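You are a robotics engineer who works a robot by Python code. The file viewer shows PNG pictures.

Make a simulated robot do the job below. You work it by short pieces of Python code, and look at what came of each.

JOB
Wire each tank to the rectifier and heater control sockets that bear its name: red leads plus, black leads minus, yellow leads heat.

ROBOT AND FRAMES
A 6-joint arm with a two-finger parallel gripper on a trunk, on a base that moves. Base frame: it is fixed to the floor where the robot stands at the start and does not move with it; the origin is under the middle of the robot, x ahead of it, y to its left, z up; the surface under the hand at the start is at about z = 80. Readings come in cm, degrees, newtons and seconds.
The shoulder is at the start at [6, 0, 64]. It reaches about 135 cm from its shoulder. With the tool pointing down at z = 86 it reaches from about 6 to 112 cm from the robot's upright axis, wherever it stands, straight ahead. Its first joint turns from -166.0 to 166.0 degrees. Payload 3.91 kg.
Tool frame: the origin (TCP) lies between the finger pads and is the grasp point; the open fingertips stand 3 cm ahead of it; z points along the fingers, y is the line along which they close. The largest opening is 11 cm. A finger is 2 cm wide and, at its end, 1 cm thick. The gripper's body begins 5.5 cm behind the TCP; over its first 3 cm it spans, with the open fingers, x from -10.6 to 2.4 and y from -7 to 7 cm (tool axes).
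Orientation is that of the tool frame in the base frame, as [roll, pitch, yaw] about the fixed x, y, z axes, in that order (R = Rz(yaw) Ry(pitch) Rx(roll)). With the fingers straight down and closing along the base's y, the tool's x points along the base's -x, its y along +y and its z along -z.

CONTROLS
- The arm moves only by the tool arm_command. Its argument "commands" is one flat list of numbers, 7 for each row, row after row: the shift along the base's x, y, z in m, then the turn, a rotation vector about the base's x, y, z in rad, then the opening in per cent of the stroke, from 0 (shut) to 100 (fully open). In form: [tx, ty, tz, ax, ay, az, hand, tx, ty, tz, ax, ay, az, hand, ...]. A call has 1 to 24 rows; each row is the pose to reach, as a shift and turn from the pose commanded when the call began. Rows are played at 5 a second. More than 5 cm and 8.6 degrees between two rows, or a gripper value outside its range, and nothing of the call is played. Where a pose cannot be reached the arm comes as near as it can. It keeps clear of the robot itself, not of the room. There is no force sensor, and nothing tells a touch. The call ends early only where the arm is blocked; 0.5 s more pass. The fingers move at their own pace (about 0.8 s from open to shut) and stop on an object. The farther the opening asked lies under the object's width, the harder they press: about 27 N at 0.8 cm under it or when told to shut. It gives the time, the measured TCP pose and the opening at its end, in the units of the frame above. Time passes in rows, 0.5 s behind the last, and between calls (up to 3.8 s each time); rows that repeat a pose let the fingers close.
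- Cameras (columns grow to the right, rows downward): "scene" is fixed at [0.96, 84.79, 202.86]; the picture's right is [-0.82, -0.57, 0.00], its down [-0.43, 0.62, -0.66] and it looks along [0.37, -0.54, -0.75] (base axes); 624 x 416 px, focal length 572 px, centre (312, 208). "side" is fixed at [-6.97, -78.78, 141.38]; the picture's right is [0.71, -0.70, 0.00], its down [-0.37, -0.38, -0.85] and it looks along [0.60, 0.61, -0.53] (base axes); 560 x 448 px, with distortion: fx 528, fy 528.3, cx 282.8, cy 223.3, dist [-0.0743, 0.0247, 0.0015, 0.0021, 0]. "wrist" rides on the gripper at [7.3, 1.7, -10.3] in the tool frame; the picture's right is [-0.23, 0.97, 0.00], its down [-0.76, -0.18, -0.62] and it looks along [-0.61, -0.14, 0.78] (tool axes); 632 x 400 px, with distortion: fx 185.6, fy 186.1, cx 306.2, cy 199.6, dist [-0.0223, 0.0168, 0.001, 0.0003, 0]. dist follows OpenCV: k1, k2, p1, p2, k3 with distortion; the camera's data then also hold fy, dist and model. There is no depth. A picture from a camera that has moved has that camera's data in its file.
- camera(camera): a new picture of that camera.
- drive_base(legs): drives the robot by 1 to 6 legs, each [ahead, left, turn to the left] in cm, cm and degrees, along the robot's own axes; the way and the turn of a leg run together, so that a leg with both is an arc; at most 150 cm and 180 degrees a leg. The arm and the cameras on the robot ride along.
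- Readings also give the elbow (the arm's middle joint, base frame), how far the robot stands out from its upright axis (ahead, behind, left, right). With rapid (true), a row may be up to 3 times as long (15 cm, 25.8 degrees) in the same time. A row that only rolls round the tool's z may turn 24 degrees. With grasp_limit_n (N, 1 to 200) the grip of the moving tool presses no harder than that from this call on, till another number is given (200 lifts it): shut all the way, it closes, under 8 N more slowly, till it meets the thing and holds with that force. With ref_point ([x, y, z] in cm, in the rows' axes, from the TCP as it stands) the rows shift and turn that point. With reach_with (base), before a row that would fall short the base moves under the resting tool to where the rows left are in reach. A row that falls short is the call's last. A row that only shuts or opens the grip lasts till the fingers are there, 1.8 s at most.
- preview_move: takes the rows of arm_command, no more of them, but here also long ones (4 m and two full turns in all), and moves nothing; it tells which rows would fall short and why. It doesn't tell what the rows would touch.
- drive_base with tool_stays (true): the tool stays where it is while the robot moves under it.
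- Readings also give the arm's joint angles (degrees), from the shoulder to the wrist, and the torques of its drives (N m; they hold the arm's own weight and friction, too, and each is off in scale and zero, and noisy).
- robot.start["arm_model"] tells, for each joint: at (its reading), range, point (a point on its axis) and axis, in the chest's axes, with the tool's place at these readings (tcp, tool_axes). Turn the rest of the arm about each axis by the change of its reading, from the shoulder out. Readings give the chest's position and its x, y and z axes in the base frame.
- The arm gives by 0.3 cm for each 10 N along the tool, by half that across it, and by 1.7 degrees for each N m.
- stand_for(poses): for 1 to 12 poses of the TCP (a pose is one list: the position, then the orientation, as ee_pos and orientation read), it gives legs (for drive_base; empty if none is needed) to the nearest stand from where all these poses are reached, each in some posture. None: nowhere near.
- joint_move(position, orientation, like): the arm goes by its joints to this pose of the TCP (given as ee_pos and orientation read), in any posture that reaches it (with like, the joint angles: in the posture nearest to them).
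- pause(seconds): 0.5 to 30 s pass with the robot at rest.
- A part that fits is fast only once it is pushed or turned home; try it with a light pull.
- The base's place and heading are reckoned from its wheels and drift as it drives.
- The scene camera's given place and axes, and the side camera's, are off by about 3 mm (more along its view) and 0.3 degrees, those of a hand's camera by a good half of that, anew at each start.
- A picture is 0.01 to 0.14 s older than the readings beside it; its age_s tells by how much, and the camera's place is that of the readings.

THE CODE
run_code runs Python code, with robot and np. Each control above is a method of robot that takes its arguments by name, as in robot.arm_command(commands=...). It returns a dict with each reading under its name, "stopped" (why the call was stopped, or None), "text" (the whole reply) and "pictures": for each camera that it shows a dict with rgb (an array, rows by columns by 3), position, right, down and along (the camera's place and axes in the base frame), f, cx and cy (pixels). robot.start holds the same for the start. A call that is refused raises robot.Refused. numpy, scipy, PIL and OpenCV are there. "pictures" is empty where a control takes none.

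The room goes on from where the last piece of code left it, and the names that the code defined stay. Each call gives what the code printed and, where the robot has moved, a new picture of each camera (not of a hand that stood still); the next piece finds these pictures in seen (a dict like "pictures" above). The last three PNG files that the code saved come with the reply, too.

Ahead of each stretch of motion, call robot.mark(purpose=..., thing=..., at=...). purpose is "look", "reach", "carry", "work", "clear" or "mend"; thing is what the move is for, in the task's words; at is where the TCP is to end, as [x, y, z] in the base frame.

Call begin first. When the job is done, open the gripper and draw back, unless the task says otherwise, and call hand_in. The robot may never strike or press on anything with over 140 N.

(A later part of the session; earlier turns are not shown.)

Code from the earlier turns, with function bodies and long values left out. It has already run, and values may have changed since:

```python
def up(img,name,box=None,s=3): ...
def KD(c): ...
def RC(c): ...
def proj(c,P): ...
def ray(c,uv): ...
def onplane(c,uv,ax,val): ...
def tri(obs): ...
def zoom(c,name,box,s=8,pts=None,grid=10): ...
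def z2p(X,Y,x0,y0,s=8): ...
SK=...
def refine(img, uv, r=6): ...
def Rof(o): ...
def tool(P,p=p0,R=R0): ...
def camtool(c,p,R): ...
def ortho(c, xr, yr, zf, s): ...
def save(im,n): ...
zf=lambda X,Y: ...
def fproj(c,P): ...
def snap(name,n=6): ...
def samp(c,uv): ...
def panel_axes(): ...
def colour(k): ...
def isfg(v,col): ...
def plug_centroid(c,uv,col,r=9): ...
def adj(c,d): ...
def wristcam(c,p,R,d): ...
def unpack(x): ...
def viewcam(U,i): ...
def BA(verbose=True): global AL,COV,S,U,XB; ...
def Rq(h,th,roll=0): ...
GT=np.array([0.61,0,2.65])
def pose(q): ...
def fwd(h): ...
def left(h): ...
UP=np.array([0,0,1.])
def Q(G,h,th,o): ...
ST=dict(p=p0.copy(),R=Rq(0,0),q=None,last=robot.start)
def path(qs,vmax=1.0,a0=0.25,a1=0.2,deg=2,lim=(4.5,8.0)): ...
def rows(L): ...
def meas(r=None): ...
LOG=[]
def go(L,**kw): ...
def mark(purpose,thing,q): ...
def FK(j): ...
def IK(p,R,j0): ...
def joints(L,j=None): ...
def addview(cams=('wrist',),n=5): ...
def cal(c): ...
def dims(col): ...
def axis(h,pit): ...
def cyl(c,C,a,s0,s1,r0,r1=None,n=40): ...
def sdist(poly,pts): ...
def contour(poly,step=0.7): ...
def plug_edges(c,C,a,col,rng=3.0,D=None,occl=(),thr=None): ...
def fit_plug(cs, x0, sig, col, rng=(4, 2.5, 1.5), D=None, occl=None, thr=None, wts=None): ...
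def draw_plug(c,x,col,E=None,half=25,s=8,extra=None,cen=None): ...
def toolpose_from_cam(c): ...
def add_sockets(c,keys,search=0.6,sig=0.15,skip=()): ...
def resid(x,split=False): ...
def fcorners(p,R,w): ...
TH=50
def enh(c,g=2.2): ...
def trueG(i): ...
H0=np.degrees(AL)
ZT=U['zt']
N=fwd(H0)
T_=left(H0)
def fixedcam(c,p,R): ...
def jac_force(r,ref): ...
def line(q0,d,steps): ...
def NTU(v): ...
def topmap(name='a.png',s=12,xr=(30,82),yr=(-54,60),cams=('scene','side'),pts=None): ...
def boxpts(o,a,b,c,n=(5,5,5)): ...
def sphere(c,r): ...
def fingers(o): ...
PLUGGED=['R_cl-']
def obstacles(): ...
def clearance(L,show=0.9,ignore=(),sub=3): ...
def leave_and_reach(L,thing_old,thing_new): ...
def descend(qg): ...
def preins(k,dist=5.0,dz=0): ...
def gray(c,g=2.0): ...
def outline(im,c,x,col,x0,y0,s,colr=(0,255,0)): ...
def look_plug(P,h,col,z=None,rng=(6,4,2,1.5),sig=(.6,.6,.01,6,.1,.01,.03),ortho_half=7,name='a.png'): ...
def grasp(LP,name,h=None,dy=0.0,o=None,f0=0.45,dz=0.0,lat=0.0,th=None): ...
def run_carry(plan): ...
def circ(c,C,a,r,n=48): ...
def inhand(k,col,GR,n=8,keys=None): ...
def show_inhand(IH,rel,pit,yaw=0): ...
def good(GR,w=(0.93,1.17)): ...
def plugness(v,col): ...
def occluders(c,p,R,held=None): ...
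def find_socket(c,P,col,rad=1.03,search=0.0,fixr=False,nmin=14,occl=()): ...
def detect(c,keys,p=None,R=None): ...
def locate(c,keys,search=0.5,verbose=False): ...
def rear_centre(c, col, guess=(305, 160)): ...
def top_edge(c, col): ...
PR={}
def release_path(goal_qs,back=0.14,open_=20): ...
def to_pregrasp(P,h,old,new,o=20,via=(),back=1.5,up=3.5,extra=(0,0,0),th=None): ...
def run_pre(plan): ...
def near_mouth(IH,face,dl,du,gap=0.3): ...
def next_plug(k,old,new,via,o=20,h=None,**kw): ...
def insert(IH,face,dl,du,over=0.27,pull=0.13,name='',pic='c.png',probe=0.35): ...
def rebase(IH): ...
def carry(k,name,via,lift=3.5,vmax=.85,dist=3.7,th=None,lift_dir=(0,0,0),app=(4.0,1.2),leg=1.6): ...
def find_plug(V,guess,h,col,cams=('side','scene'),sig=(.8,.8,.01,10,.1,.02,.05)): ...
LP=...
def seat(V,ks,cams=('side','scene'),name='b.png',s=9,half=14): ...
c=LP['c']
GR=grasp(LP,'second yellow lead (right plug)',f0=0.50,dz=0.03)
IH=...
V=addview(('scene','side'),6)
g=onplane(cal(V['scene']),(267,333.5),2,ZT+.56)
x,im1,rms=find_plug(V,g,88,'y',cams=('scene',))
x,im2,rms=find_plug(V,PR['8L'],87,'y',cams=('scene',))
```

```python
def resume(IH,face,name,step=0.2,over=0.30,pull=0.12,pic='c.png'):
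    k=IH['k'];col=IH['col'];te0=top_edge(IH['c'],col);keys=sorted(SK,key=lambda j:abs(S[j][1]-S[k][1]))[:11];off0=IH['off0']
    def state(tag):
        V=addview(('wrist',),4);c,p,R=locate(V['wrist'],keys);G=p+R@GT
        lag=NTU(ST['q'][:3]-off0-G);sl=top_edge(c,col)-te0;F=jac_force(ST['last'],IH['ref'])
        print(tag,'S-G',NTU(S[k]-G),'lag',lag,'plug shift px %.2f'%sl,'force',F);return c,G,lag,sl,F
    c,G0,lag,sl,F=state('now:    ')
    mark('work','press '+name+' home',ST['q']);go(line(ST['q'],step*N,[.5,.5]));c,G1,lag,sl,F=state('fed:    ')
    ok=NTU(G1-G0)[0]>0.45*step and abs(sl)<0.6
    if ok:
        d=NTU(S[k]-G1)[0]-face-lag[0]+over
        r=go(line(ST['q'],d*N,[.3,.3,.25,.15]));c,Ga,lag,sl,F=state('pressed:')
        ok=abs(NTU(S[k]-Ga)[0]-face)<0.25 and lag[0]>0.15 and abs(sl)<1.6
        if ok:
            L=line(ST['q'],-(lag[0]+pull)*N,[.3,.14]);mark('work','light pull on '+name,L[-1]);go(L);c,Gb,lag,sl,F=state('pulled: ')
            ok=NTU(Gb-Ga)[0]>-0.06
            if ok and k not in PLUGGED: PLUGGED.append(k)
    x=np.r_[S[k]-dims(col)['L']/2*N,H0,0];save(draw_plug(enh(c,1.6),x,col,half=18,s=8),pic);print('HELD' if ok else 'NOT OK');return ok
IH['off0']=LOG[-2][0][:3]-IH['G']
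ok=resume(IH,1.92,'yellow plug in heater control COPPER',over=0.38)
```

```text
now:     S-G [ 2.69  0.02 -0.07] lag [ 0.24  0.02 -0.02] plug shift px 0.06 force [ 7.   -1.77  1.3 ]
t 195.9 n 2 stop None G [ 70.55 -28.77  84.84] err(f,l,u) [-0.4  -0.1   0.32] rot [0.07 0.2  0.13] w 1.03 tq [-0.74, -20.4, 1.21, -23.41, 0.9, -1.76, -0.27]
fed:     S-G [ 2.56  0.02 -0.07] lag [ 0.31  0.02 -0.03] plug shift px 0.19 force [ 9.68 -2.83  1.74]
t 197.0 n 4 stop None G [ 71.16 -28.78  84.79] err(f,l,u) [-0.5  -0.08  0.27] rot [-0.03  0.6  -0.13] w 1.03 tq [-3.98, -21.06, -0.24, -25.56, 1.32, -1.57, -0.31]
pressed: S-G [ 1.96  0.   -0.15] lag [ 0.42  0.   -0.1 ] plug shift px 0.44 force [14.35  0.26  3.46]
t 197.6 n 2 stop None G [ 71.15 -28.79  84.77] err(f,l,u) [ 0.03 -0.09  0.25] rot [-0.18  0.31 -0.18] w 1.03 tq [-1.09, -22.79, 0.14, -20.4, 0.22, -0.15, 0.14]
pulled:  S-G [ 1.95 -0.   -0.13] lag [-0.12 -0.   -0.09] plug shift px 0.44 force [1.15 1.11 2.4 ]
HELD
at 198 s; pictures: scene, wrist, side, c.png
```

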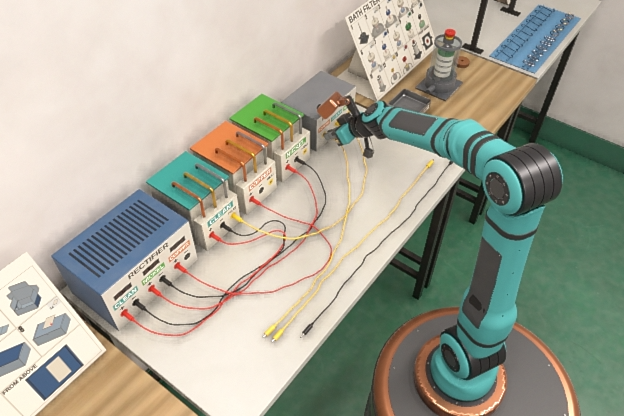

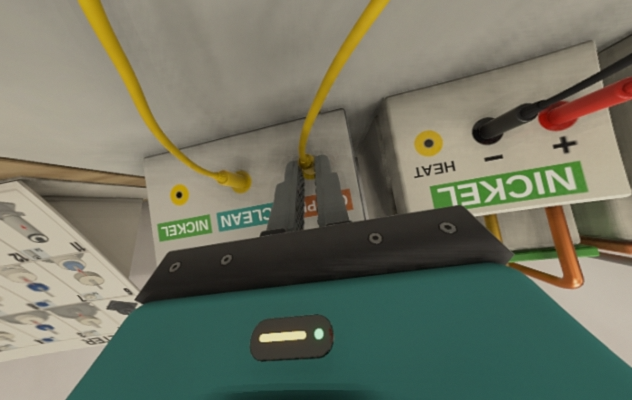

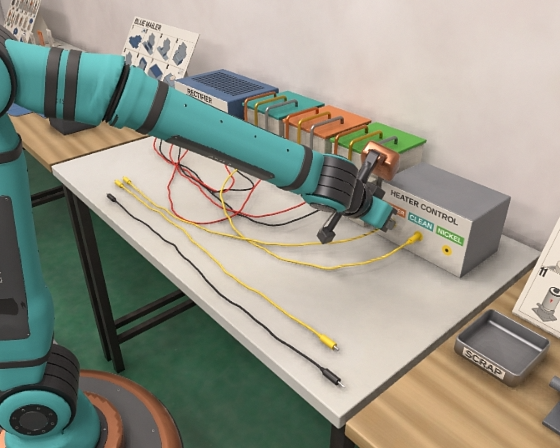

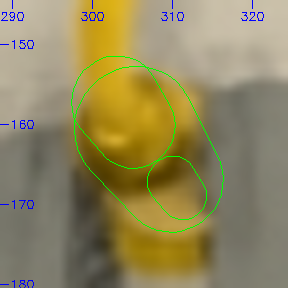

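```python
def state(IH,tag):
    k=IH['k'];keys=sorted(SK,key=lambda j:abs(S[j][1]-S[k][1]))[:11]
    V=addview(('wrist',),5);c,p,R=locate(V['wrist'],keys);G=p+R@GT
    lag=NTU(ST['q'][:3]-IH['off0']-G);sl=top_edge(c,IH['col'])-top_edge(IH['c'],IH['col']);F=jac_force(ST['last'],IH['ref'])
    print(tag,'S-G',NTU(S[k]-G),'lag',lag,'plug shift px %.2f'%sl,'force',F);return c,G,lag,sl,F
mark('work','press yellow plug in heater control COPPER home',ST['q'])
q=ST['q'].copy();L=[np.r_[q[:3]+a*N-b*UP,q[3:]] for a,b in((.25,.08),(.48,.11),(.64,.12))]
go(L);c,Ga,lag,sl,F=state(IH,'pressed:')
L=line(ST['q'],-(lag[0]+0.15)*N+0.04*UP,[.3,.14]);mark('work','light pull on yellow plug in heater control COPPER',L[-1]);go(L);c,Gb,lag,sl,F=state(IH,'pulled: ')
```

```text
t 198.4 n 3 stop None G [ 71.12 -28.76  84.76] err(f,l,u) [-0.64 -0.06  0.36] rot [-0.18  0.31 -0.18] w 1.03 tq [-4.93, -19.14, 0.25, -22.98, 0.96, -0.77, -0.22]
pressed: S-G [ 1.94 -0.   -0.09] lag [ 0.5  -0.   -0.17] plug shift px 0.25 force [13.54  2.04  0.31]
t 199.1 n 2 stop None G [ 71.15 -28.75  84.74] err(f,l,u) [ 0.04 -0.05  0.29] rot [-0.2  -0.19 -0.28] w 1.03 tq [-0.95, -21.66, 0.84, -16.98, -0.34, 0.74, 0.29]
pulled:  S-G [ 1.91  0.   -0.04] lag [-0.18  0.   -0.08] plug shift px -0.25 force [-2.94  2.54 -0.42]
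at 199 s; pictures: scene, wrist, side
```

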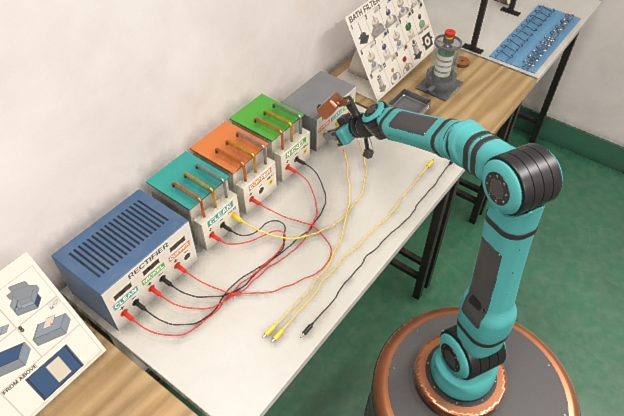

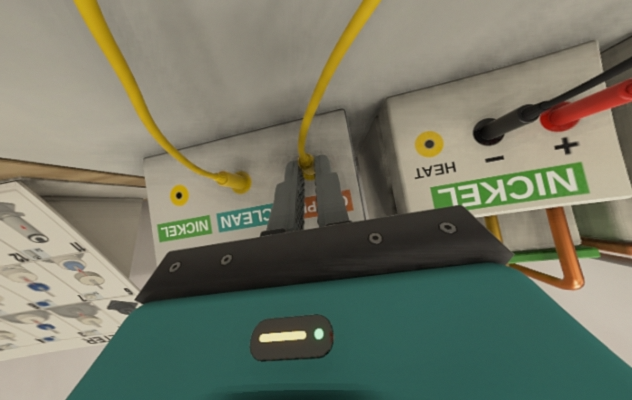

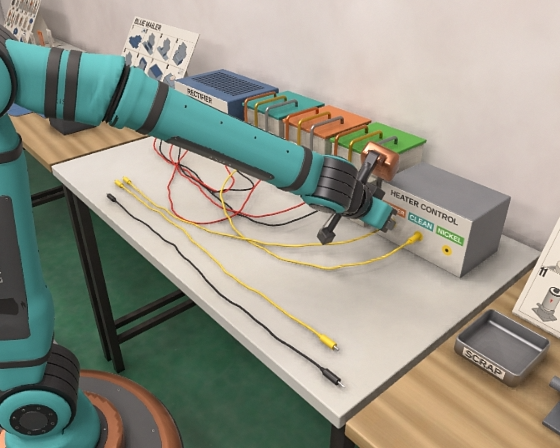

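```python
OFF=np.array([0.12,0.03,-0.29])
plan=to_pregrasp(PR['7L'],84,'yellow plug in heater control COPPER','COPPER heat lead (other plug)',o=14,via=[Q([62,-20,96],5,44,18),Q([50,18,95],70,48,14)])
run_pre(plan)
LP=look_plug(PR['7L'],84,'y',rng=(3,2,1.5))
x8,E,rms=fit_plug([LP['c']],np.r_[PR['8L'][:2],ZT+.56,87,0],(.4,.4,.01,4,.1,.01,.03),'y',rng=(3,2,1.5));print('8L',x8,rms)
```

```text
clear {('fing', 'heater'): (0.62, 0), ('fing', 'table'): (0.11, 22), ('fing', 'plugH_cu'): (-0.08, 0)}
rows 22 J [[  30.13    1.14    0.    118.88   58.34   24.27  -74.2 ]
 [  10.01  -20.41    0.    125.39   47.88   57.53  -79.74]
 [ -20.39  -11.58    0.    132.01   60.9    51.75 -100.39]]
t 199.7 n 1 stop None G [ 71.04 -28.67  84.69] err(f,l,u) [-0.21  0.02  0.25] rot [-0.21 -0.39  0.12] w 2.25 tq [0.63, -20.82, 0.73, -19.31, 0.24, -0.48, -0.01]
t 205.3 n 21 stop None G [47.1  31.85 84.31] err(f,l,u) [-0.16  0.16  0.4 ] rot [ 0.2  -0.02 -0.2 ] w 1.58 tq [-0.27, -10.18, 0.74, -18.34, 0.57, 0.12, 0.0]
used R_cl+(18:-0.2,0.3) R_cl-(24:-0.1,-0.0) R_ni+(20:-0.2,-0.0) R_ni-(27:-0.1,0.1) R_cu+(41:-0.1,-0.1) R_cu-(64:0.1,-0.0) shift [ 0.03  0.04 -0.04]
plug [47.4  33.51 80.65 83.73  0.02  0.57  2.62] vs guess [ 0.03 -0.41] rms 0.41 n 75 cmd-true [ 0.15  0.11 -0.36]
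8L [45.06 33.29 80.65 87.12  0.02  0.57  2.62] 0.4685670452504148
at 205 s; pictures: scene, wrist, side, a.png
```

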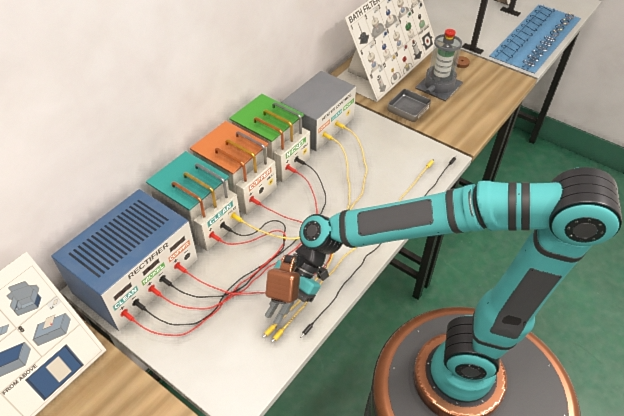

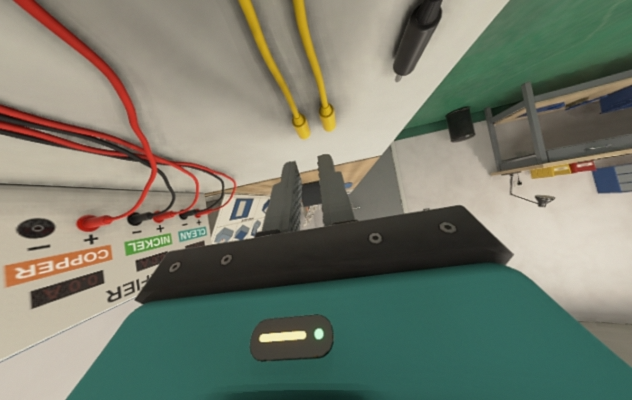

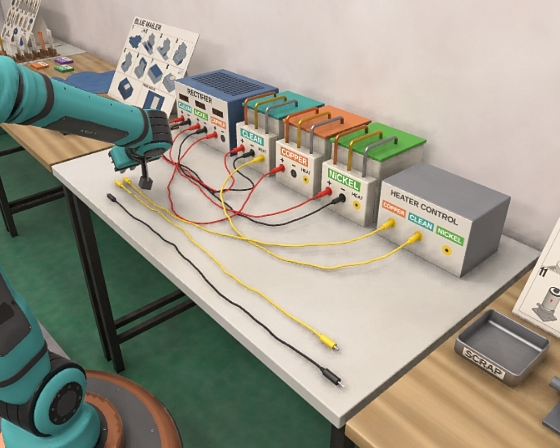

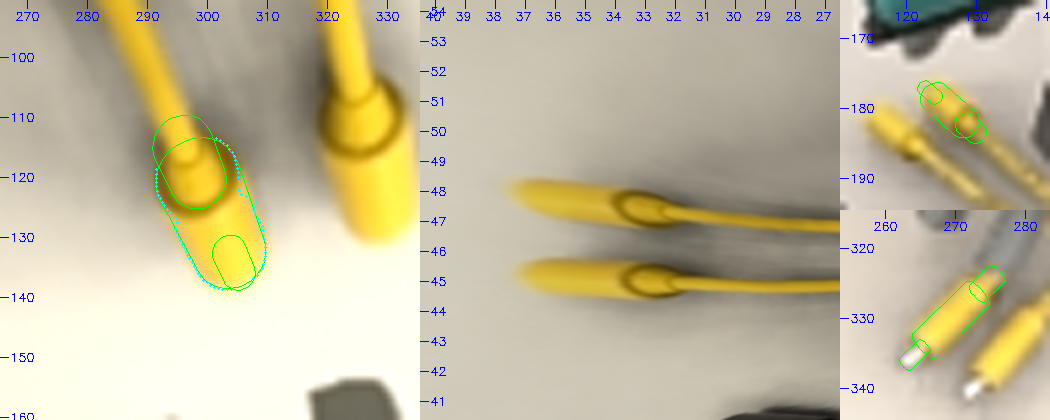

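```python
LP['off'][2]=-0.33
GR=grasp(LP,'COPPER heat lead (other plug)',h=84.5,f0=0.50,dz=0.03,dy=0.05,lat=-0.08)
if good(GR):
    OFF=np.array([0.25,-0.03,-0.28])
    plan=carry('cuH','yellow lead to COPPER tank HEAT',[Q([53,20,95],45,45,0),Q([63,-2,94],2,45,0)],lift=6,vmax=.9,dist=3.35,app=(3.2,2.5),leg=1.4)
    run_carry(plan)
    IH=inhand('cuH','y',GR)
```

```text
clear {('fing', 'table'): (0.06, 4)}
t 207.2 n 7 stop None G [47.56 33.14 80.66] err(f,l,u) [-0.02  0.02  0.3 ] rot [ 0.01  0.13 -0.15] w 1.06 tq [0.5, -10.93, 0.33, -17.66, 0.52, 0.41, 0.07]
in hand [ 0.51 -0.03 -0.07] yaw -1.3 pitch 0.6 rms 0.40 G above table 0.56 from table fit [ 0.38  0.19 -0.  ]
grip ok
clear {('fing', 'table'): (0.49, 0)}
rows 21 max joint step [2.79 2.97 0.   1.49 5.44 5.06 8.49] min J5 9.7 end [  2.62  -5.92   0.   126.26  -1.5    9.66   1.67]
t 211.7 n 21 stop None G [71.25 -3.3  84.76] err(f,l,u) [-0.   -0.27  0.34] rot [-0.   -0.   -0.15] w 0.0 tq [-0.2, -14.92, 0.06, -19.61, -0.19, -1.86, 0.0]
used cu-(64:-0.0,-0.1) ni+(45:0.2,0.0) cu+(39:0.0,0.1) ni-(32:0.1,-0.0) niH(38:-0.2,0.1) clH(46:0.1,0.1) cl-(22:0.2,-0.0) H_cu(46:-0.1,0.0) H_cl(22:-0.2,0.3) shift [-0.18  0.22  0.05]
S-G [ 3.29  0.07 -0.11] cmd-true [ 0.2   0.05 -0.39]
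model rel [ 0.51 -0.03 -0.09] pitch 1.5 tip-G [ 2.76 -0.03 -0.03] face 1.81
at 212 s; pictures: scene, wrist, side, b.png, a.png
```

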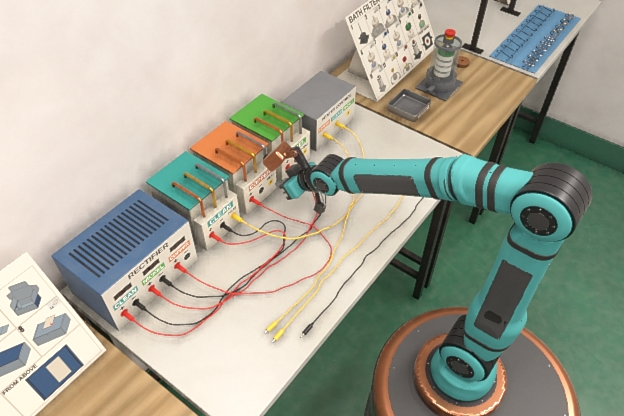

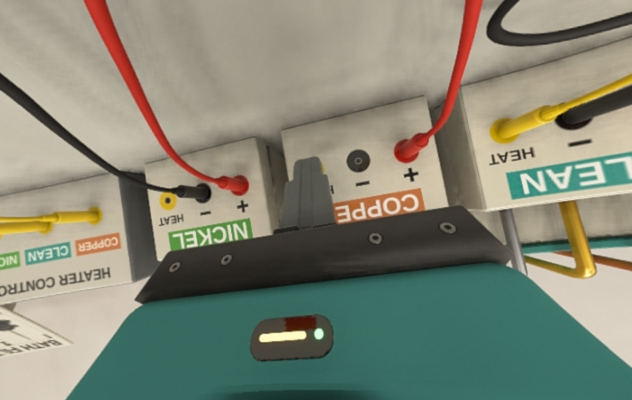

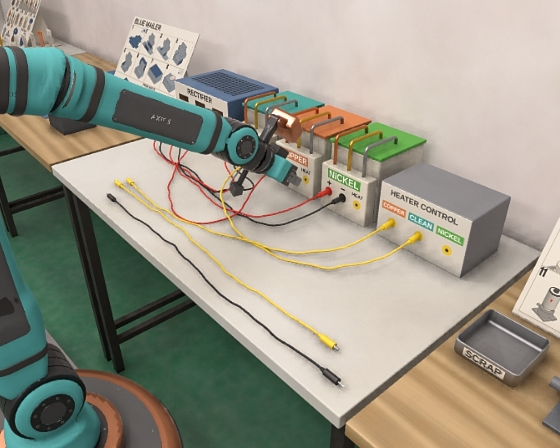

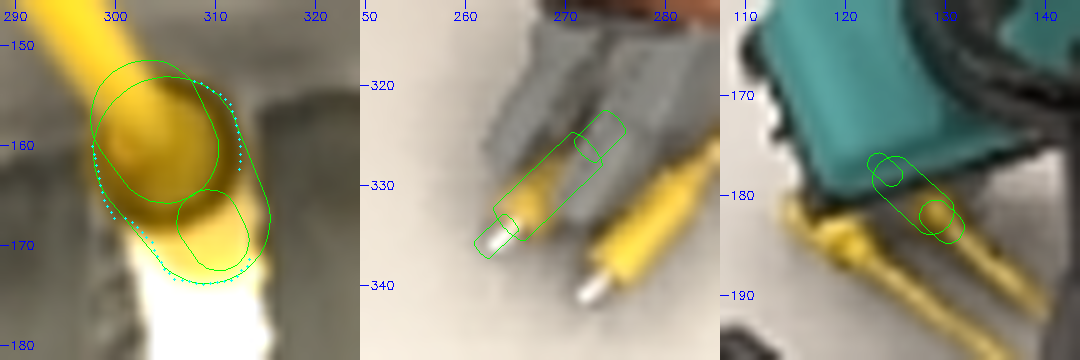

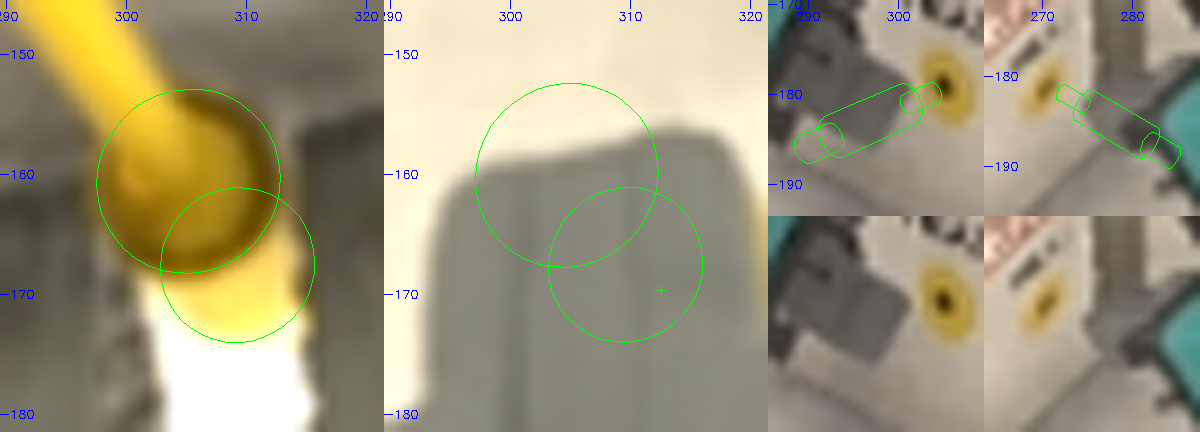

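```python
V=addview(('scene','side'),8)
g=onplane(cal(V['scene']),(272,326),2,ZT+.56);print(g)
x,im1,rms=find_plug(V,g,80,'y',cams=('scene',));print(x,rms);PR['7L']=x
x,im2,rms=find_plug(V,PR['8L'],87,'y',cams=('scene',));print(x,rms);PR['8L']=x
save(np.hstack([np.vstack([im1,im2]),ortho(cal(V['scene']),(38,60),(0,45),ZT+.3,20.37)[:448]]),'b.png')
```

```text
[47.52 32.26 80.65]
[47.64 32.56 80.65 79.8   0.    0.69  2.6 ] 0.25139574069257453
[44.94 33.35 80.65 88.66  0.    0.75  2.59] 0.2143179455264124
at 212 s; pictures: b.png
```

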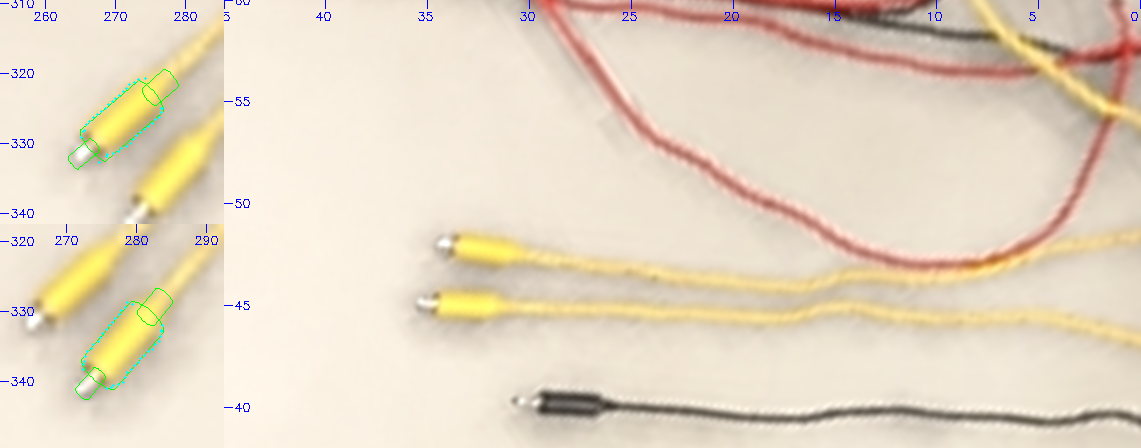

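```python
OFF=np.array([0.15,0.08,-0.33]);h=81
G=np.r_[47.62,32.3,ZT+.61]-0.47*fwd(h)+OFF;qpre=Q(G+3.5*UP-1.5*fwd(h),h,TH,16);q0=ST['q'].copy()
L=path([q0,Q(q0[:3]-3*N+3.5*UP,H0,TH,8),Q([62,4,96],10,45,16),Q([50,20,95],65,48,16),Q(qpre[:3]+3*UP-fwd(h),h,TH,16),qpre],a0=.3,a1=.14);clearance(L);print(len(L))
mark('mend','yellow plug that slipped out',qpre);go(L)
LP=look_plug(PR['7L'],80,'y',rng=(4,3,2,1.5))
x8,E,rms=fit_plug([LP['c']],np.r_[PR['8L'][:2],ZT+.56,87,0],(.4,.4,.01,4,.1,.01,.03),'y',rng=(3,2,1.5));print('8L',x8,rms)
```

```text
clear {}
18
t 215.6 n 18 stop None G [47.51 30.21 84.17] err(f,l,u) [-0.21 -0.08  0.31] rot [-0.19  0.1  -0.12] w 1.71 tq [-0.13, -9.05, 0.57, -18.45, 0.65, 0.09, -0.12]
used R_cl+(19:0.1,0.1) R_cl-(16:0.1,0.1) R_ni+(24:0.2,0.0) R_ni-(23:-0.2,0.0) R_cu+(42:-0.0,0.0) R_cu-(64:0.0,0.0) shift [-0.02  0.03  0.06]
plug [47.72 32.26 80.65 81.46  0.01  0.56  2.6 ] vs guess [ 0.09 -0.31] rms 0.35 n 70 cmd-true [-0.03  0.2  -0.37]
8L [45.02 33.09 80.65 87.49  0.01  0.56  2.6 ] 0.31604689483179504
at 216 s; pictures: scene, wrist, side, a.png
```

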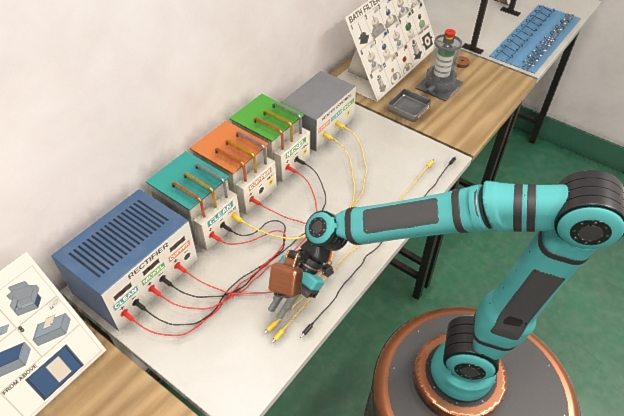

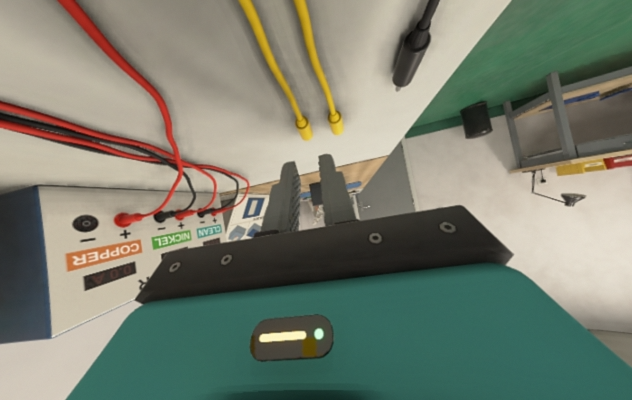

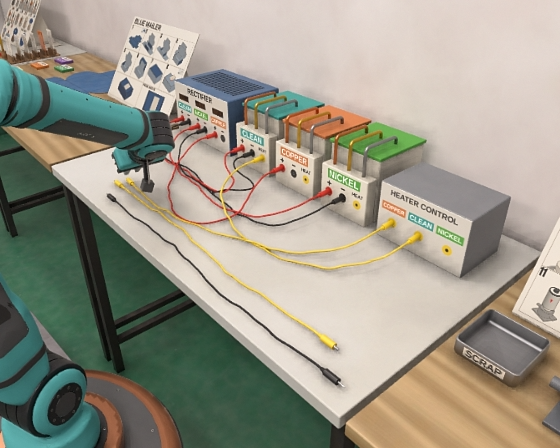

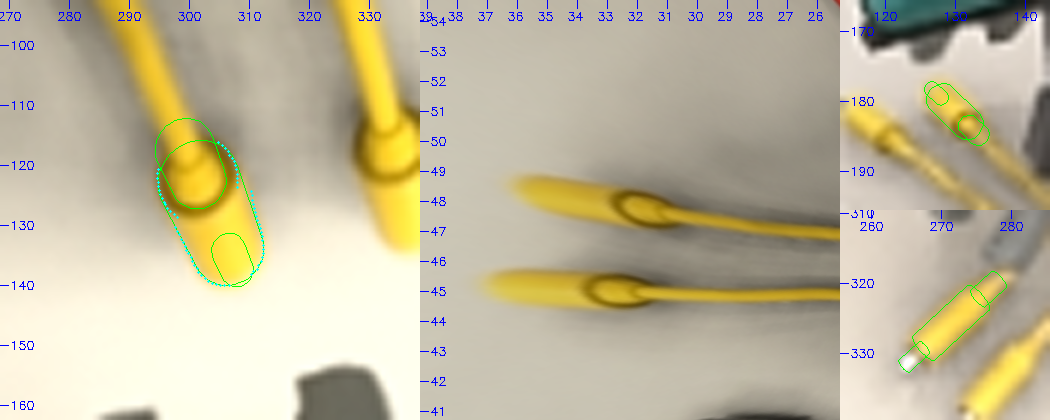

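```python
LP['off'][2]=-0.36
GR=grasp(LP,'yellow plug that slipped out',f0=0.44,dz=0.0)
if good(GR):
    L=line(ST['q'],6*UP,[.4,.9,1.3,1.5,1.2,.7]);mark('carry','yellow lead to COPPER tank HEAT',L[-1]);r=go(L)
    V=addview(('wrist',),4);c=cal(V['wrist'])
    save(np.hstack([zoom(enh(GR['c'],1.5),None,(290,146,322,182),12),zoom(enh(c,1.5),None,(290,146,322,182),12)]),'a.png')
```

```text
clear {('fing', 'table'): (0.04, 4)}
t 217.5 n 7 stop None G [47.6  31.98 80.59] err(f,l,u) [-0.04  0.02  0.3 ] rot [ 0.07 -0.21 -0.09] w 1.08 tq [-0.24, -10.73, 0.16, -17.4, 0.65, 0.14, -0.06]
in hand [ 0.46 -0.01 -0.01] yaw -1.2 pitch 0.5 rms 0.35 G above table 0.51 from table fit [ 0.25 -0.09  0.05]
grip ok
t 219.2 n 6 stop None G [47.48 31.87 86.43] err(f,l,u) [-0.16  0.12  0.14] rot [ 0.07 -0.21 -0.09] w 1.08 tq [0.91, -8.85, 0.34, -19.35, 0.65, 0.29, -0.06]
at 219 s; pictures: scene, wrist, side, b.png, a.png
```

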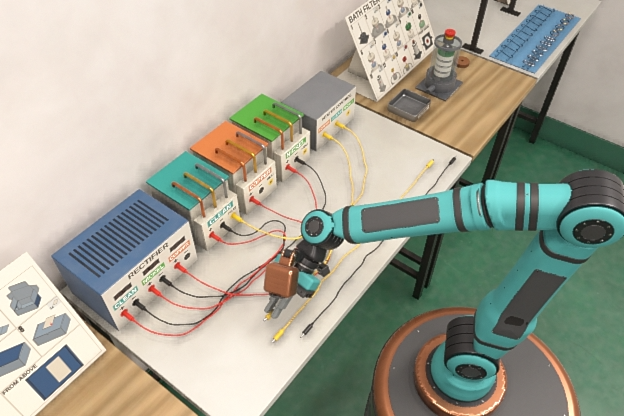

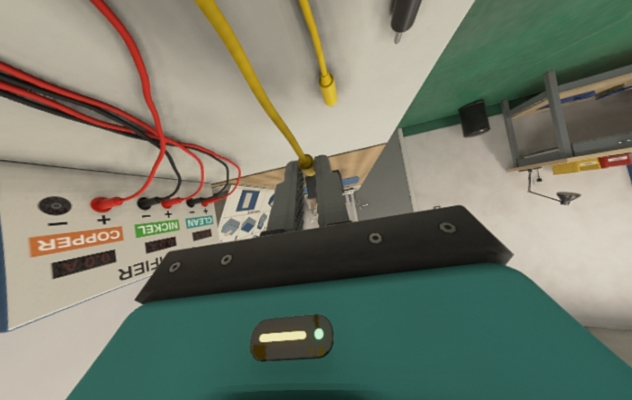

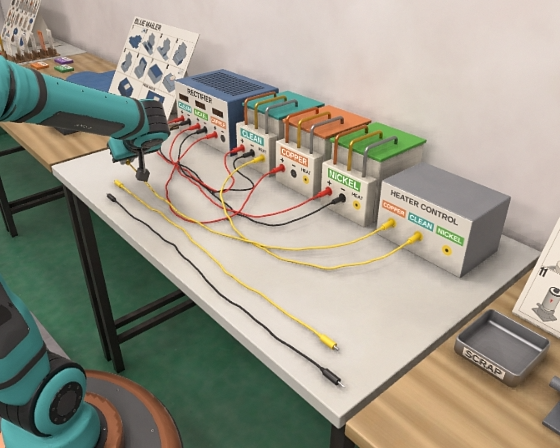

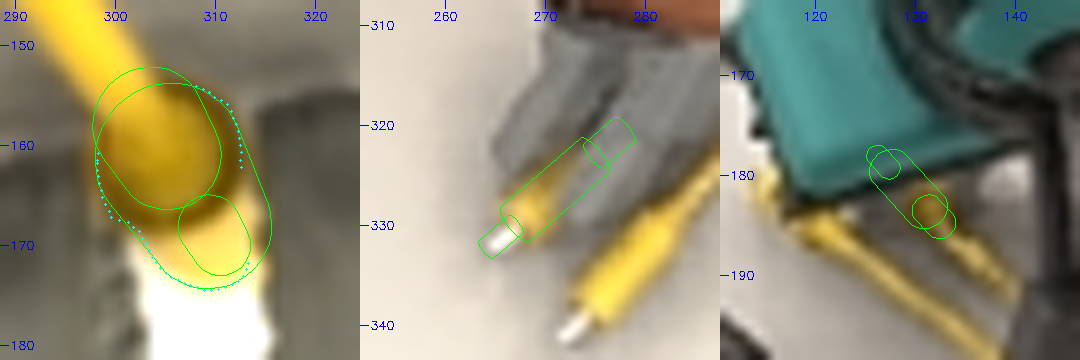

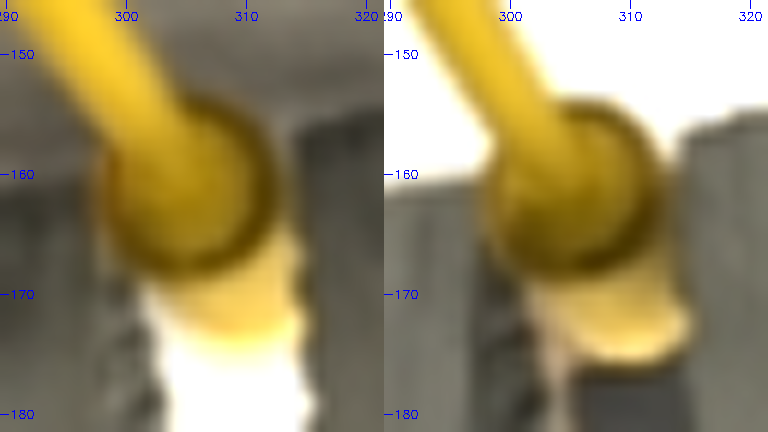

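```python
OFF=np.array([0.22,0.0,-0.32])
plan=carry('cuH','yellow lead to COPPER tank HEAT',[Q([55,23,95],35,47,0),Q([63,-1,94],0,46,0)],lift=3,lift_dir=(1,-.5,0),vmax=.75,dist=3.25,app=(3.2,2.5),leg=1.4)
r=run_carry(plan)
IH=inhand('cuH','y',GR)
```

```text
clear {}
rows 23 max joint step [3.06 2.25 0.   0.98 5.89 4.43 8.63] min J5 9.6 end [  2.59  -5.83   0.   126.22  -1.66   9.61   1.85]
t 224.0 n 23 stop None G [71.32 -3.11 84.75] err(f,l,u) [-0.01 -0.11  0.37] rot [0.   0.   0.05] w 1.08 tq [0.91, -15.33, 1.02, -19.77, -0.08, -1.98, -0.09]
used cu-(64:-0.0,-0.1) ni+(45:0.2,0.1) cu+(37:0.0,0.1) ni-(32:0.0,0.0) niH(38:-0.2,-0.0) clH(46:0.1,0.1) cl-(23:0.0,-0.0) H_cu(44:-0.1,0.0) H_cl(22:-0.3,0.3) shift [-0.1   0.12  0.03]
S-G [ 3.15 -0.01 -0.07] cmd-true [ 0.12 -0.01 -0.39]
model rel [ 0.46 -0.01 -0.03] pitch 1.5 tip-G [ 2.7  -0.01  0.03] face 1.76
at 224 s; pictures: scene, wrist, side, a.png
```

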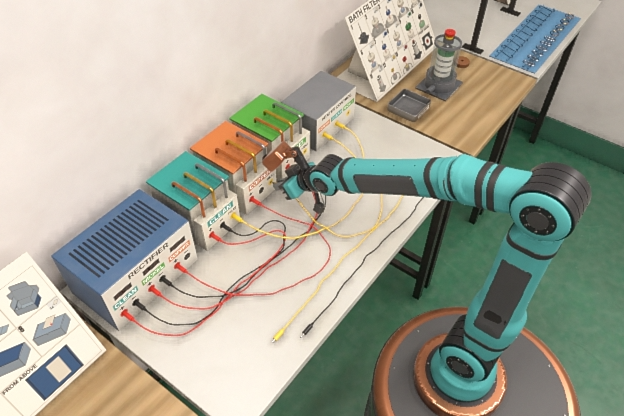

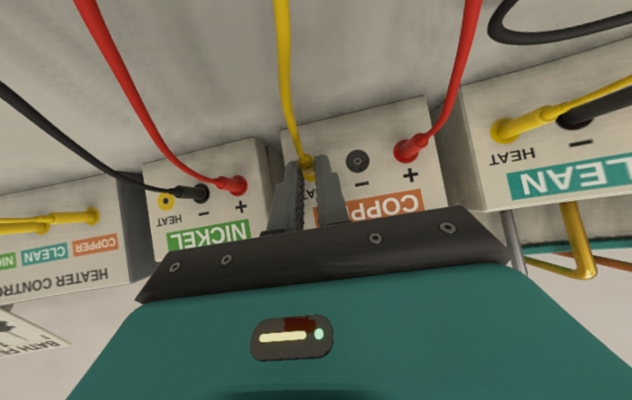

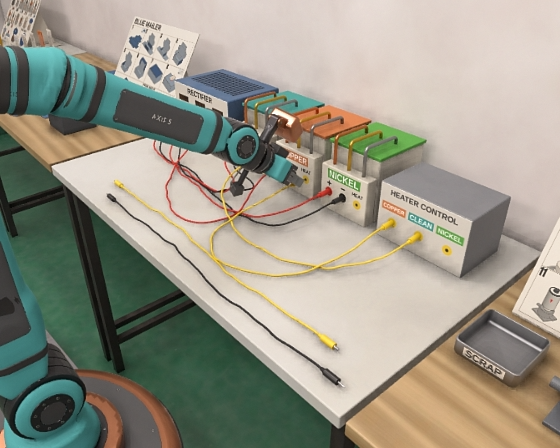

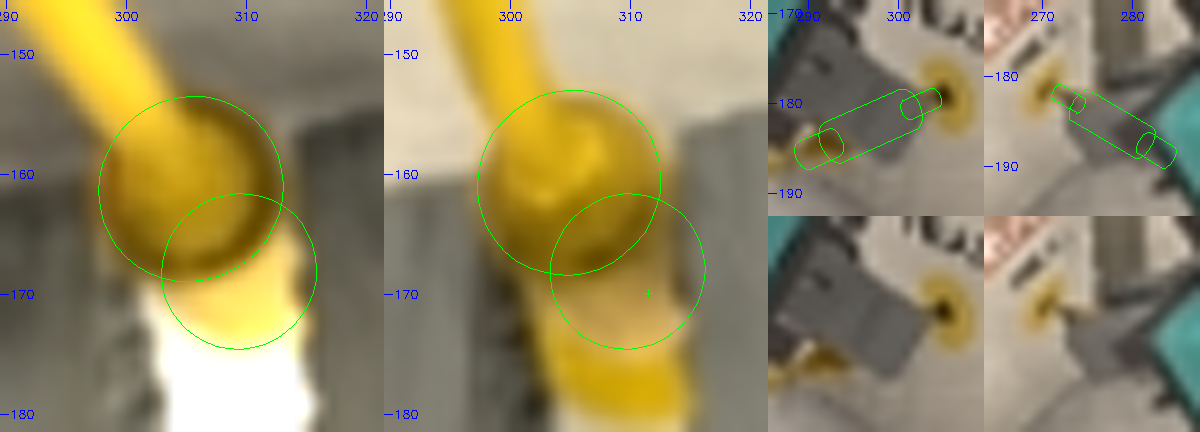

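```python
def insert(IH,face,dl,du,over=None,pull=0.14,name='',pic='c.png'):
    k=IH['k'];col=IH['col'];q0=ST['q'].copy();v=NTU(S[k]-IH['G']);Lp=dims(col)['Lp'];IH['off0']=q0[:3]-IH['G']
    probe=0.45 if col=='y' else 0.35;over=over or (0.36 if col=='y' else 0.28)
    lat=(v[1]-dl)*T_+(v[2]-du)*UP;mouth=v[0]-face-Lp;trav=v[0]-face
    st=[(.4*mouth,.8),(.75*mouth,1)] if mouth>.6 else [(.3*mouth,1)]
    L=[np.r_[q0[:3]+a*N+b*lat,q0[3:]] for a,b in st+[(mouth-.05,1),(mouth+probe*.45,1),(mouth+probe,1)]]
    mark('work','press '+name+' home',Q(q0[:3]+trav*N+lat,*q0[3:]));r=go(L);c,Ga,lag,sl,F=state(IH,'entered:')
    ok=(lag[0]<0.33 if col=='y' else (lag[0]<0.17 or (lag[0]<0.24 and F[0]<4))) and r['stopped'] is None
    if ok:
        d=trav+over-mouth-probe
        r=go(line(ST['q'],d*N-0.05*UP,[.25,.35,.35,.25,.15] if col!='y' else [.25,.3,.25,.15]));c,Ga,lag,sl,F=state(IH,'pressed:')
        ok=abs(NTU(S[k]-Ga)[0]-face)<0.25 and lag[0]>0.2 and abs(sl)<1.6 and r['stopped'] is None
        if ok:
            L=line(ST['q'],-(lag[0]+pull)*N+0.04*UP,[.3,.14]);mark('work','light pull on '+name,L[-1]);r=go(L);c,Gb,lag,sl,F=state(IH,'pulled: ')
            ok=NTU(Gb-Ga)[0]>-0.06 and abs(sl)<1.6
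            if ok and k not in PLUGGED: PLUGGED.append(k)
    V=addview(('side','scene'),4);x=np.r_[S[k]-dims(col)['L']/2*N,H0,0]
    save(np.hstack([draw_plug(enh(c,1.6),x,col,half=18,s=8),draw_plug(cal(V['side']),x,col,half=18,s=8),draw_plug(cal(V['scene']),x,col,half=18,s=8)]),pic)
    print('HELD' if ok else 'NOT OK');return ok
ok=insert(IH,1.76,-0.01,0.03,name='yellow plug in COPPER tank HEAT')
V=topmap('b.png',s=10)
```

```text
t 225.1 n 4 stop None G [71.88 -3.04 84.45] err(f,l,u) [-0.34  0.    0.17] rot [-0.06  0.   -0.13] w 1.08 tq [-0.47, -14.39, 0.7, -20.14, -0.03, -2.27, -0.31]
entered: S-G [ 2.49 -0.02  0.16] lag [ 0.23 -0.01  0.13] plug shift px 0.06 force [ 2.24  2.1  -0.73]
t 226.1 n 4 stop None G [72.64 -3.19 84.56] err(f,l,u) [-0.43 -0.11  0.33] rot [-0.05  0.3  -0.13] w 1.08 tq [0.67, -14.45, 0.26, -22.78, -0.24, -4.51, -0.01]
pressed: S-G [ 1.93 -0.03  0.13] lag [ 0.53 -0.02  0.05] plug shift px 0.06 force [7.45 0.4  0.82]
t 226.8 n 2 stop None G [72.64 -3.2  84.54] err(f,l,u) [ 0.24 -0.12  0.27] rot [-0.02 -0.4  -0.15] w 1.08 tq [0.55, -16.44, 0.43, -15.94, -0.19, 0.4, 0.07]
pulled:  S-G [ 1.83 -0.02  0.15] lag [-0.25 -0.01  0.11] plug shift px 0.06 force [-8.92  0.48 -1.01]
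HELD
at 227 s; pictures: scene, wrist, side, c.png, b.png
```

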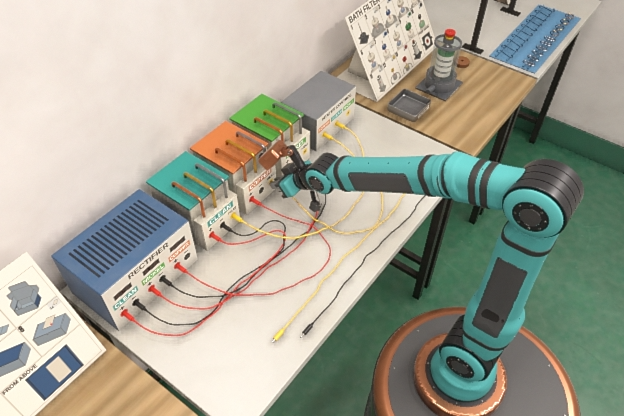

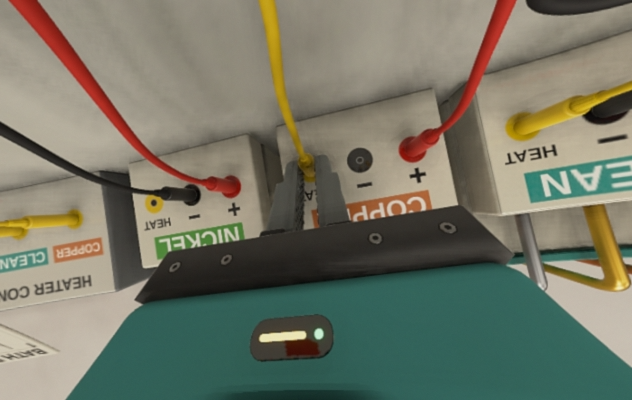

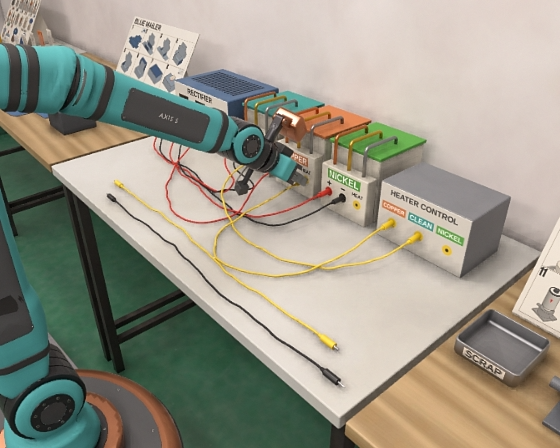

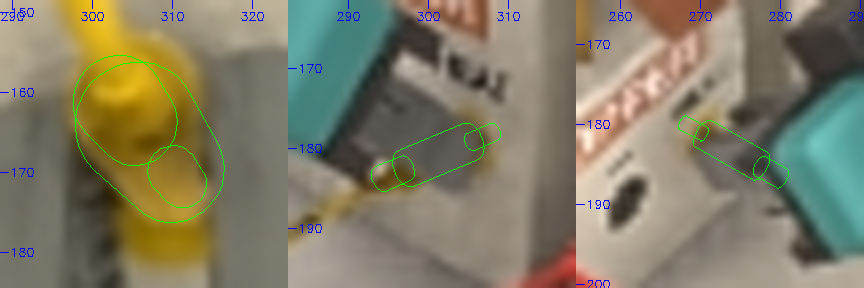

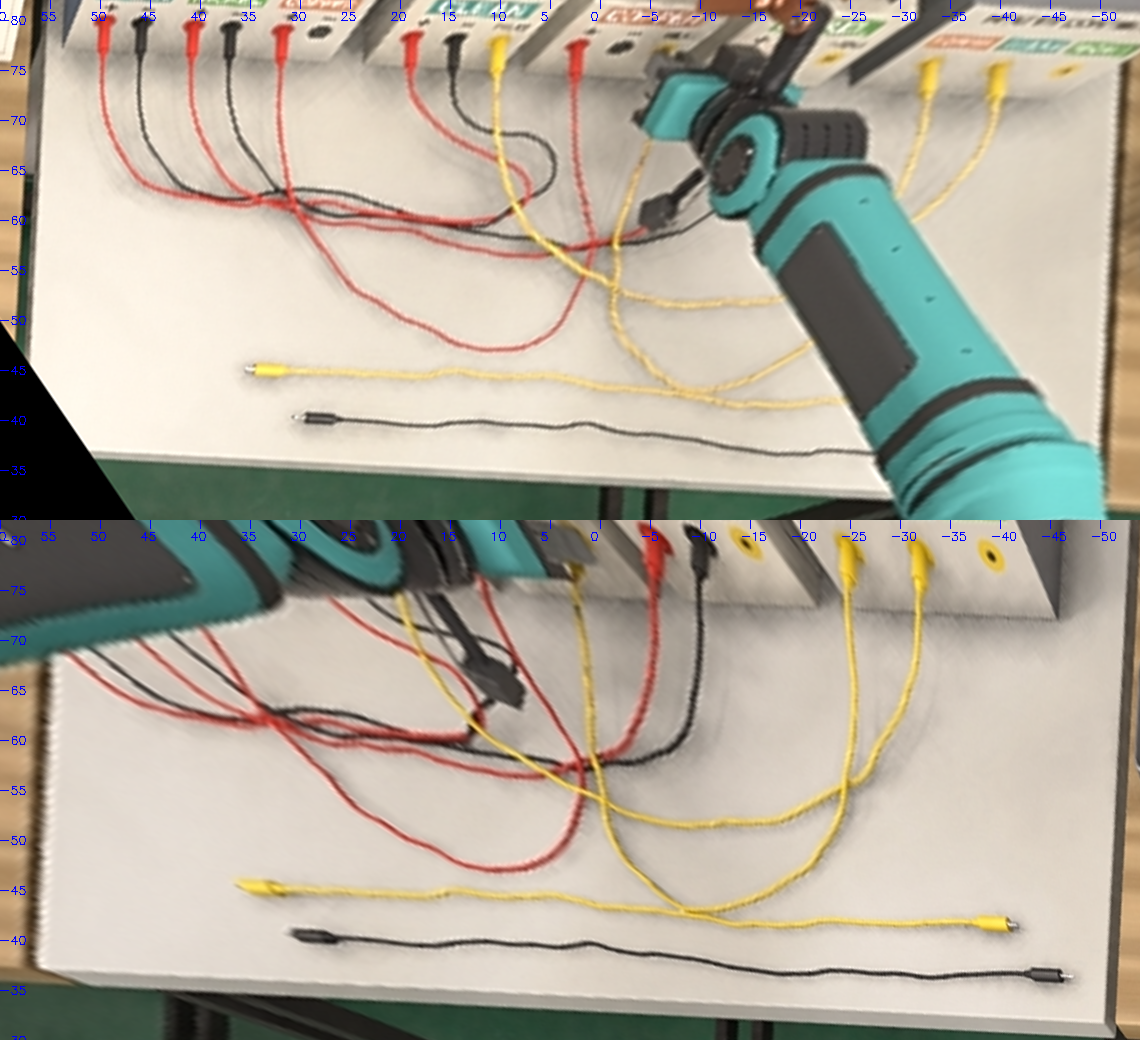

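```python
OFF=np.array([0.08,0.1,-0.35])
PR['8L']=np.r_[45.02,33.2,ZT+.56,87.5,0]
plan=to_pregrasp(PR['8L'],87.5,'yellow plug in COPPER tank HEAT','third yellow lead (left plug)',o=20,via=[Q([64,1,96],5,46,20),Q([48,20,95],68,48,20)])
run_pre(plan)
LP=look_plug(PR['8L'],87.5,'y',rng=(4,3,2,1.5))
```

```text
clear {('fing', 'table'): (0.11, 20), ('fing', 'cubox'): (0.61, 0), ('fing', 'plugcuH'): (-0.11, 0)}
rows 20 J [[   2.6    -4.6     0.    125.14   -1.62    9.46    1.8 ]
 [  -2.98  -22.15    0.    126.89   45.67   48.81  -69.88]
 [ -20.01  -12.99    0.    133.26   60.07   54.74 -102.28]]
t 227.6 n 1 stop None G [72.49 -3.31 84.63] err(f,l,u) [-0.04 -0.23  0.36] rot [-0.02 -0.4  -0.05] w 2.18 tq [0.48, -17.07, 0.16, -19.49, -0.21, -1.74, -0.02]
t 231.8 n 19 stop None G [44.94 31.31 84.31] err(f,l,u) [-0.02  0.08  0.46] rot [-0.09  0.13 -0.05] w 2.18 tq [0.18, -8.4, 0.44, -18.48, 0.76, 0.21, -0.12]
used R_cl+(24:0.0,0.0) R_cl-(18:-0.1,0.1) R_ni+(23:0.1,0.0) R_ni-(26:-0.2,0.1) R_cu+(41:-0.0,0.0) shift [ 0.02 -0.03  0.05]
plug [45.   33.19 80.65 87.6   0.01  0.56  2.61] vs guess [-0.02 -0.01] rms 0.40 n 73 cmd-true [ 0.05  0.05 -0.51]
at 232 s; pictures: scene, wrist, side, a.png
```

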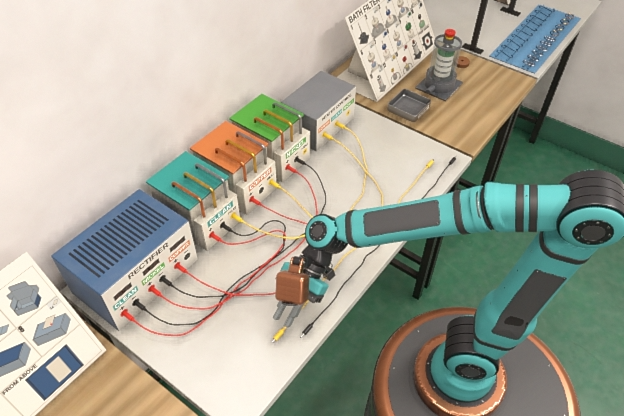

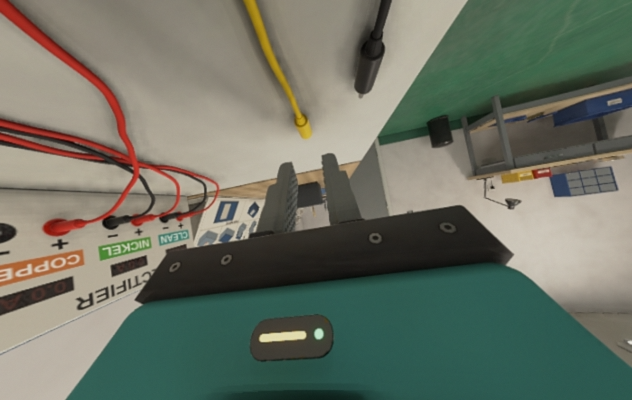

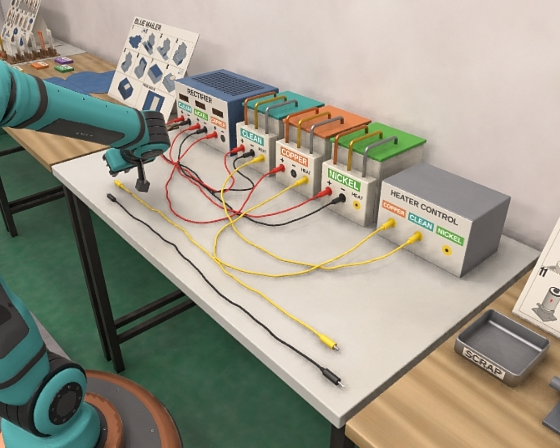

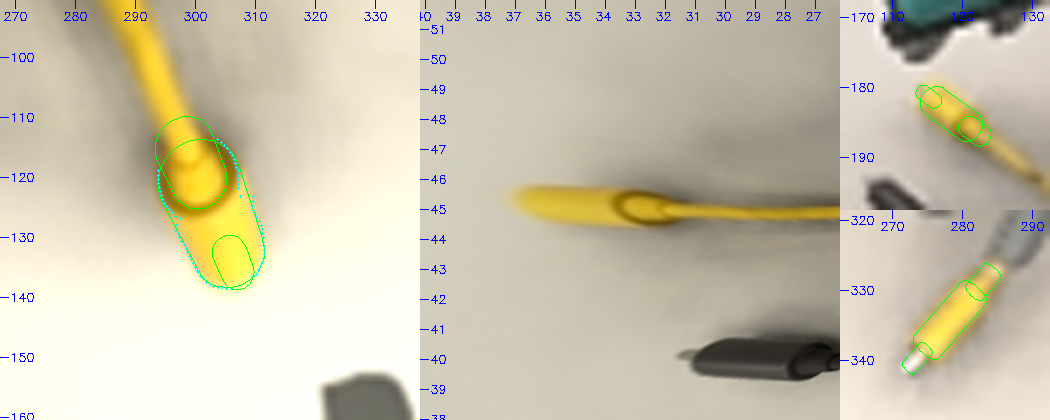

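```python
def carry(k,name,via,lift=3.5,vmax=.85,dist=3.7,th=None,lift_dir=(0,0,0),app=(4.0,1.2),leg=1.6,a0=.2):
    q0=ST['q'].copy();qi=preins(k,dist);qi[4]=th or q0[4]
    L=path([q0,Q(q0[:3]+0.55*lift*UP,q0[3],q0[4],0),Q(q0[:3]+1.3*lift*UP+lift_dir,q0[3]*.93,q0[4],0)]+list(via)+[Q(qi[:3]-app[0]*N+app[1]*UP,H0,qi[4],0),Q(qi[:3]-leg*N,H0,qi[4],0),qi],a0=a0,a1=.12,vmax=vmax)
    if len(L)<24: L=L+[qi]
    cl=clearance(L);J=joints(L);print('rows',len(L),'max joint step',np.abs(np.diff(J,axis=0)).max(0),'min J5 %.1f'%np.abs(J[:,5]).min(),'end',J[-1]);return L,k,name
LP['off'][2]=-0.37
GR=grasp(LP,'third yellow lead (left plug)',f0=0.47,dz=0.0)
if good(GR):
    OFF=np.array([0.2,-0.03,-0.28])
    plan=carry('niH','yellow lead to NICKEL tank HEAT',[Q([53,15,95],35,47,0),Q([62,-16,93],0,47,0)],lift=6,lift_dir=(1,-1,0),vmax=1.0,dist=3.25,app=(3.2,2.0),leg=1.4)
    if len(plan[0])<=24:
        r=run_carry(plan)
        IH=inhand('niH','y',GR)
```

```text
clear {('fing', 'table'): (0.05, 4)}
t 233.7 n 7 stop None G [44.83 32.83 80.64] err(f,l,u) [0.06 0.2  0.35] rot [-0.09  0.2  -0.17] w 1.05 tq [-0.44, -10.67, 0.53, -18.08, 0.54, 0.42, -0.09]
in hand [ 0.48 -0.03 -0.04] yaw -1.2 pitch 0.5 rms 0.44 G above table 0.58 from table fit [ 0.41 -0.11 -0.02]
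grip ok
clear {('fing', 'table'): (0.26, 0)}
rows 24 max joint step [4.46 2.54 0.   1.58 4.89 3.36 7.41] min J5 17.6 end [ 21.02  -3.46   0.   123.81  51.83  17.58 -62.35]
t 239.4 n 24 stop None G [ 70.41 -19.19  84.61] err(f,l,u) [-0.07 -0.21  0.19] rot [-0.06  0.    0.27] w 1.05 tq [-0.12, -17.46, -0.18, -18.49, 0.1, -1.11, -0.04]
used ni-(43:-0.1,0.2) ni+(40:0.1,-0.0) H_cu(39:0.4,-0.1) cuH(45:-0.0,-0.0) H_cl(38:0.0,-0.0) cu-(33:0.1,-0.2) H_ni(44:-0.3,-0.0) shift [-0.06  0.18  0.05]
S-G [3.19 0.05 0.04] cmd-true [ 0.15  0.02 -0.24]
model rel [ 0.48 -0.03 -0.06] pitch 1.5 tip-G [ 2.73 -0.03 -0.01] face 1.78
at 239 s; pictures: scene, wrist, side, b.png, a.png
```

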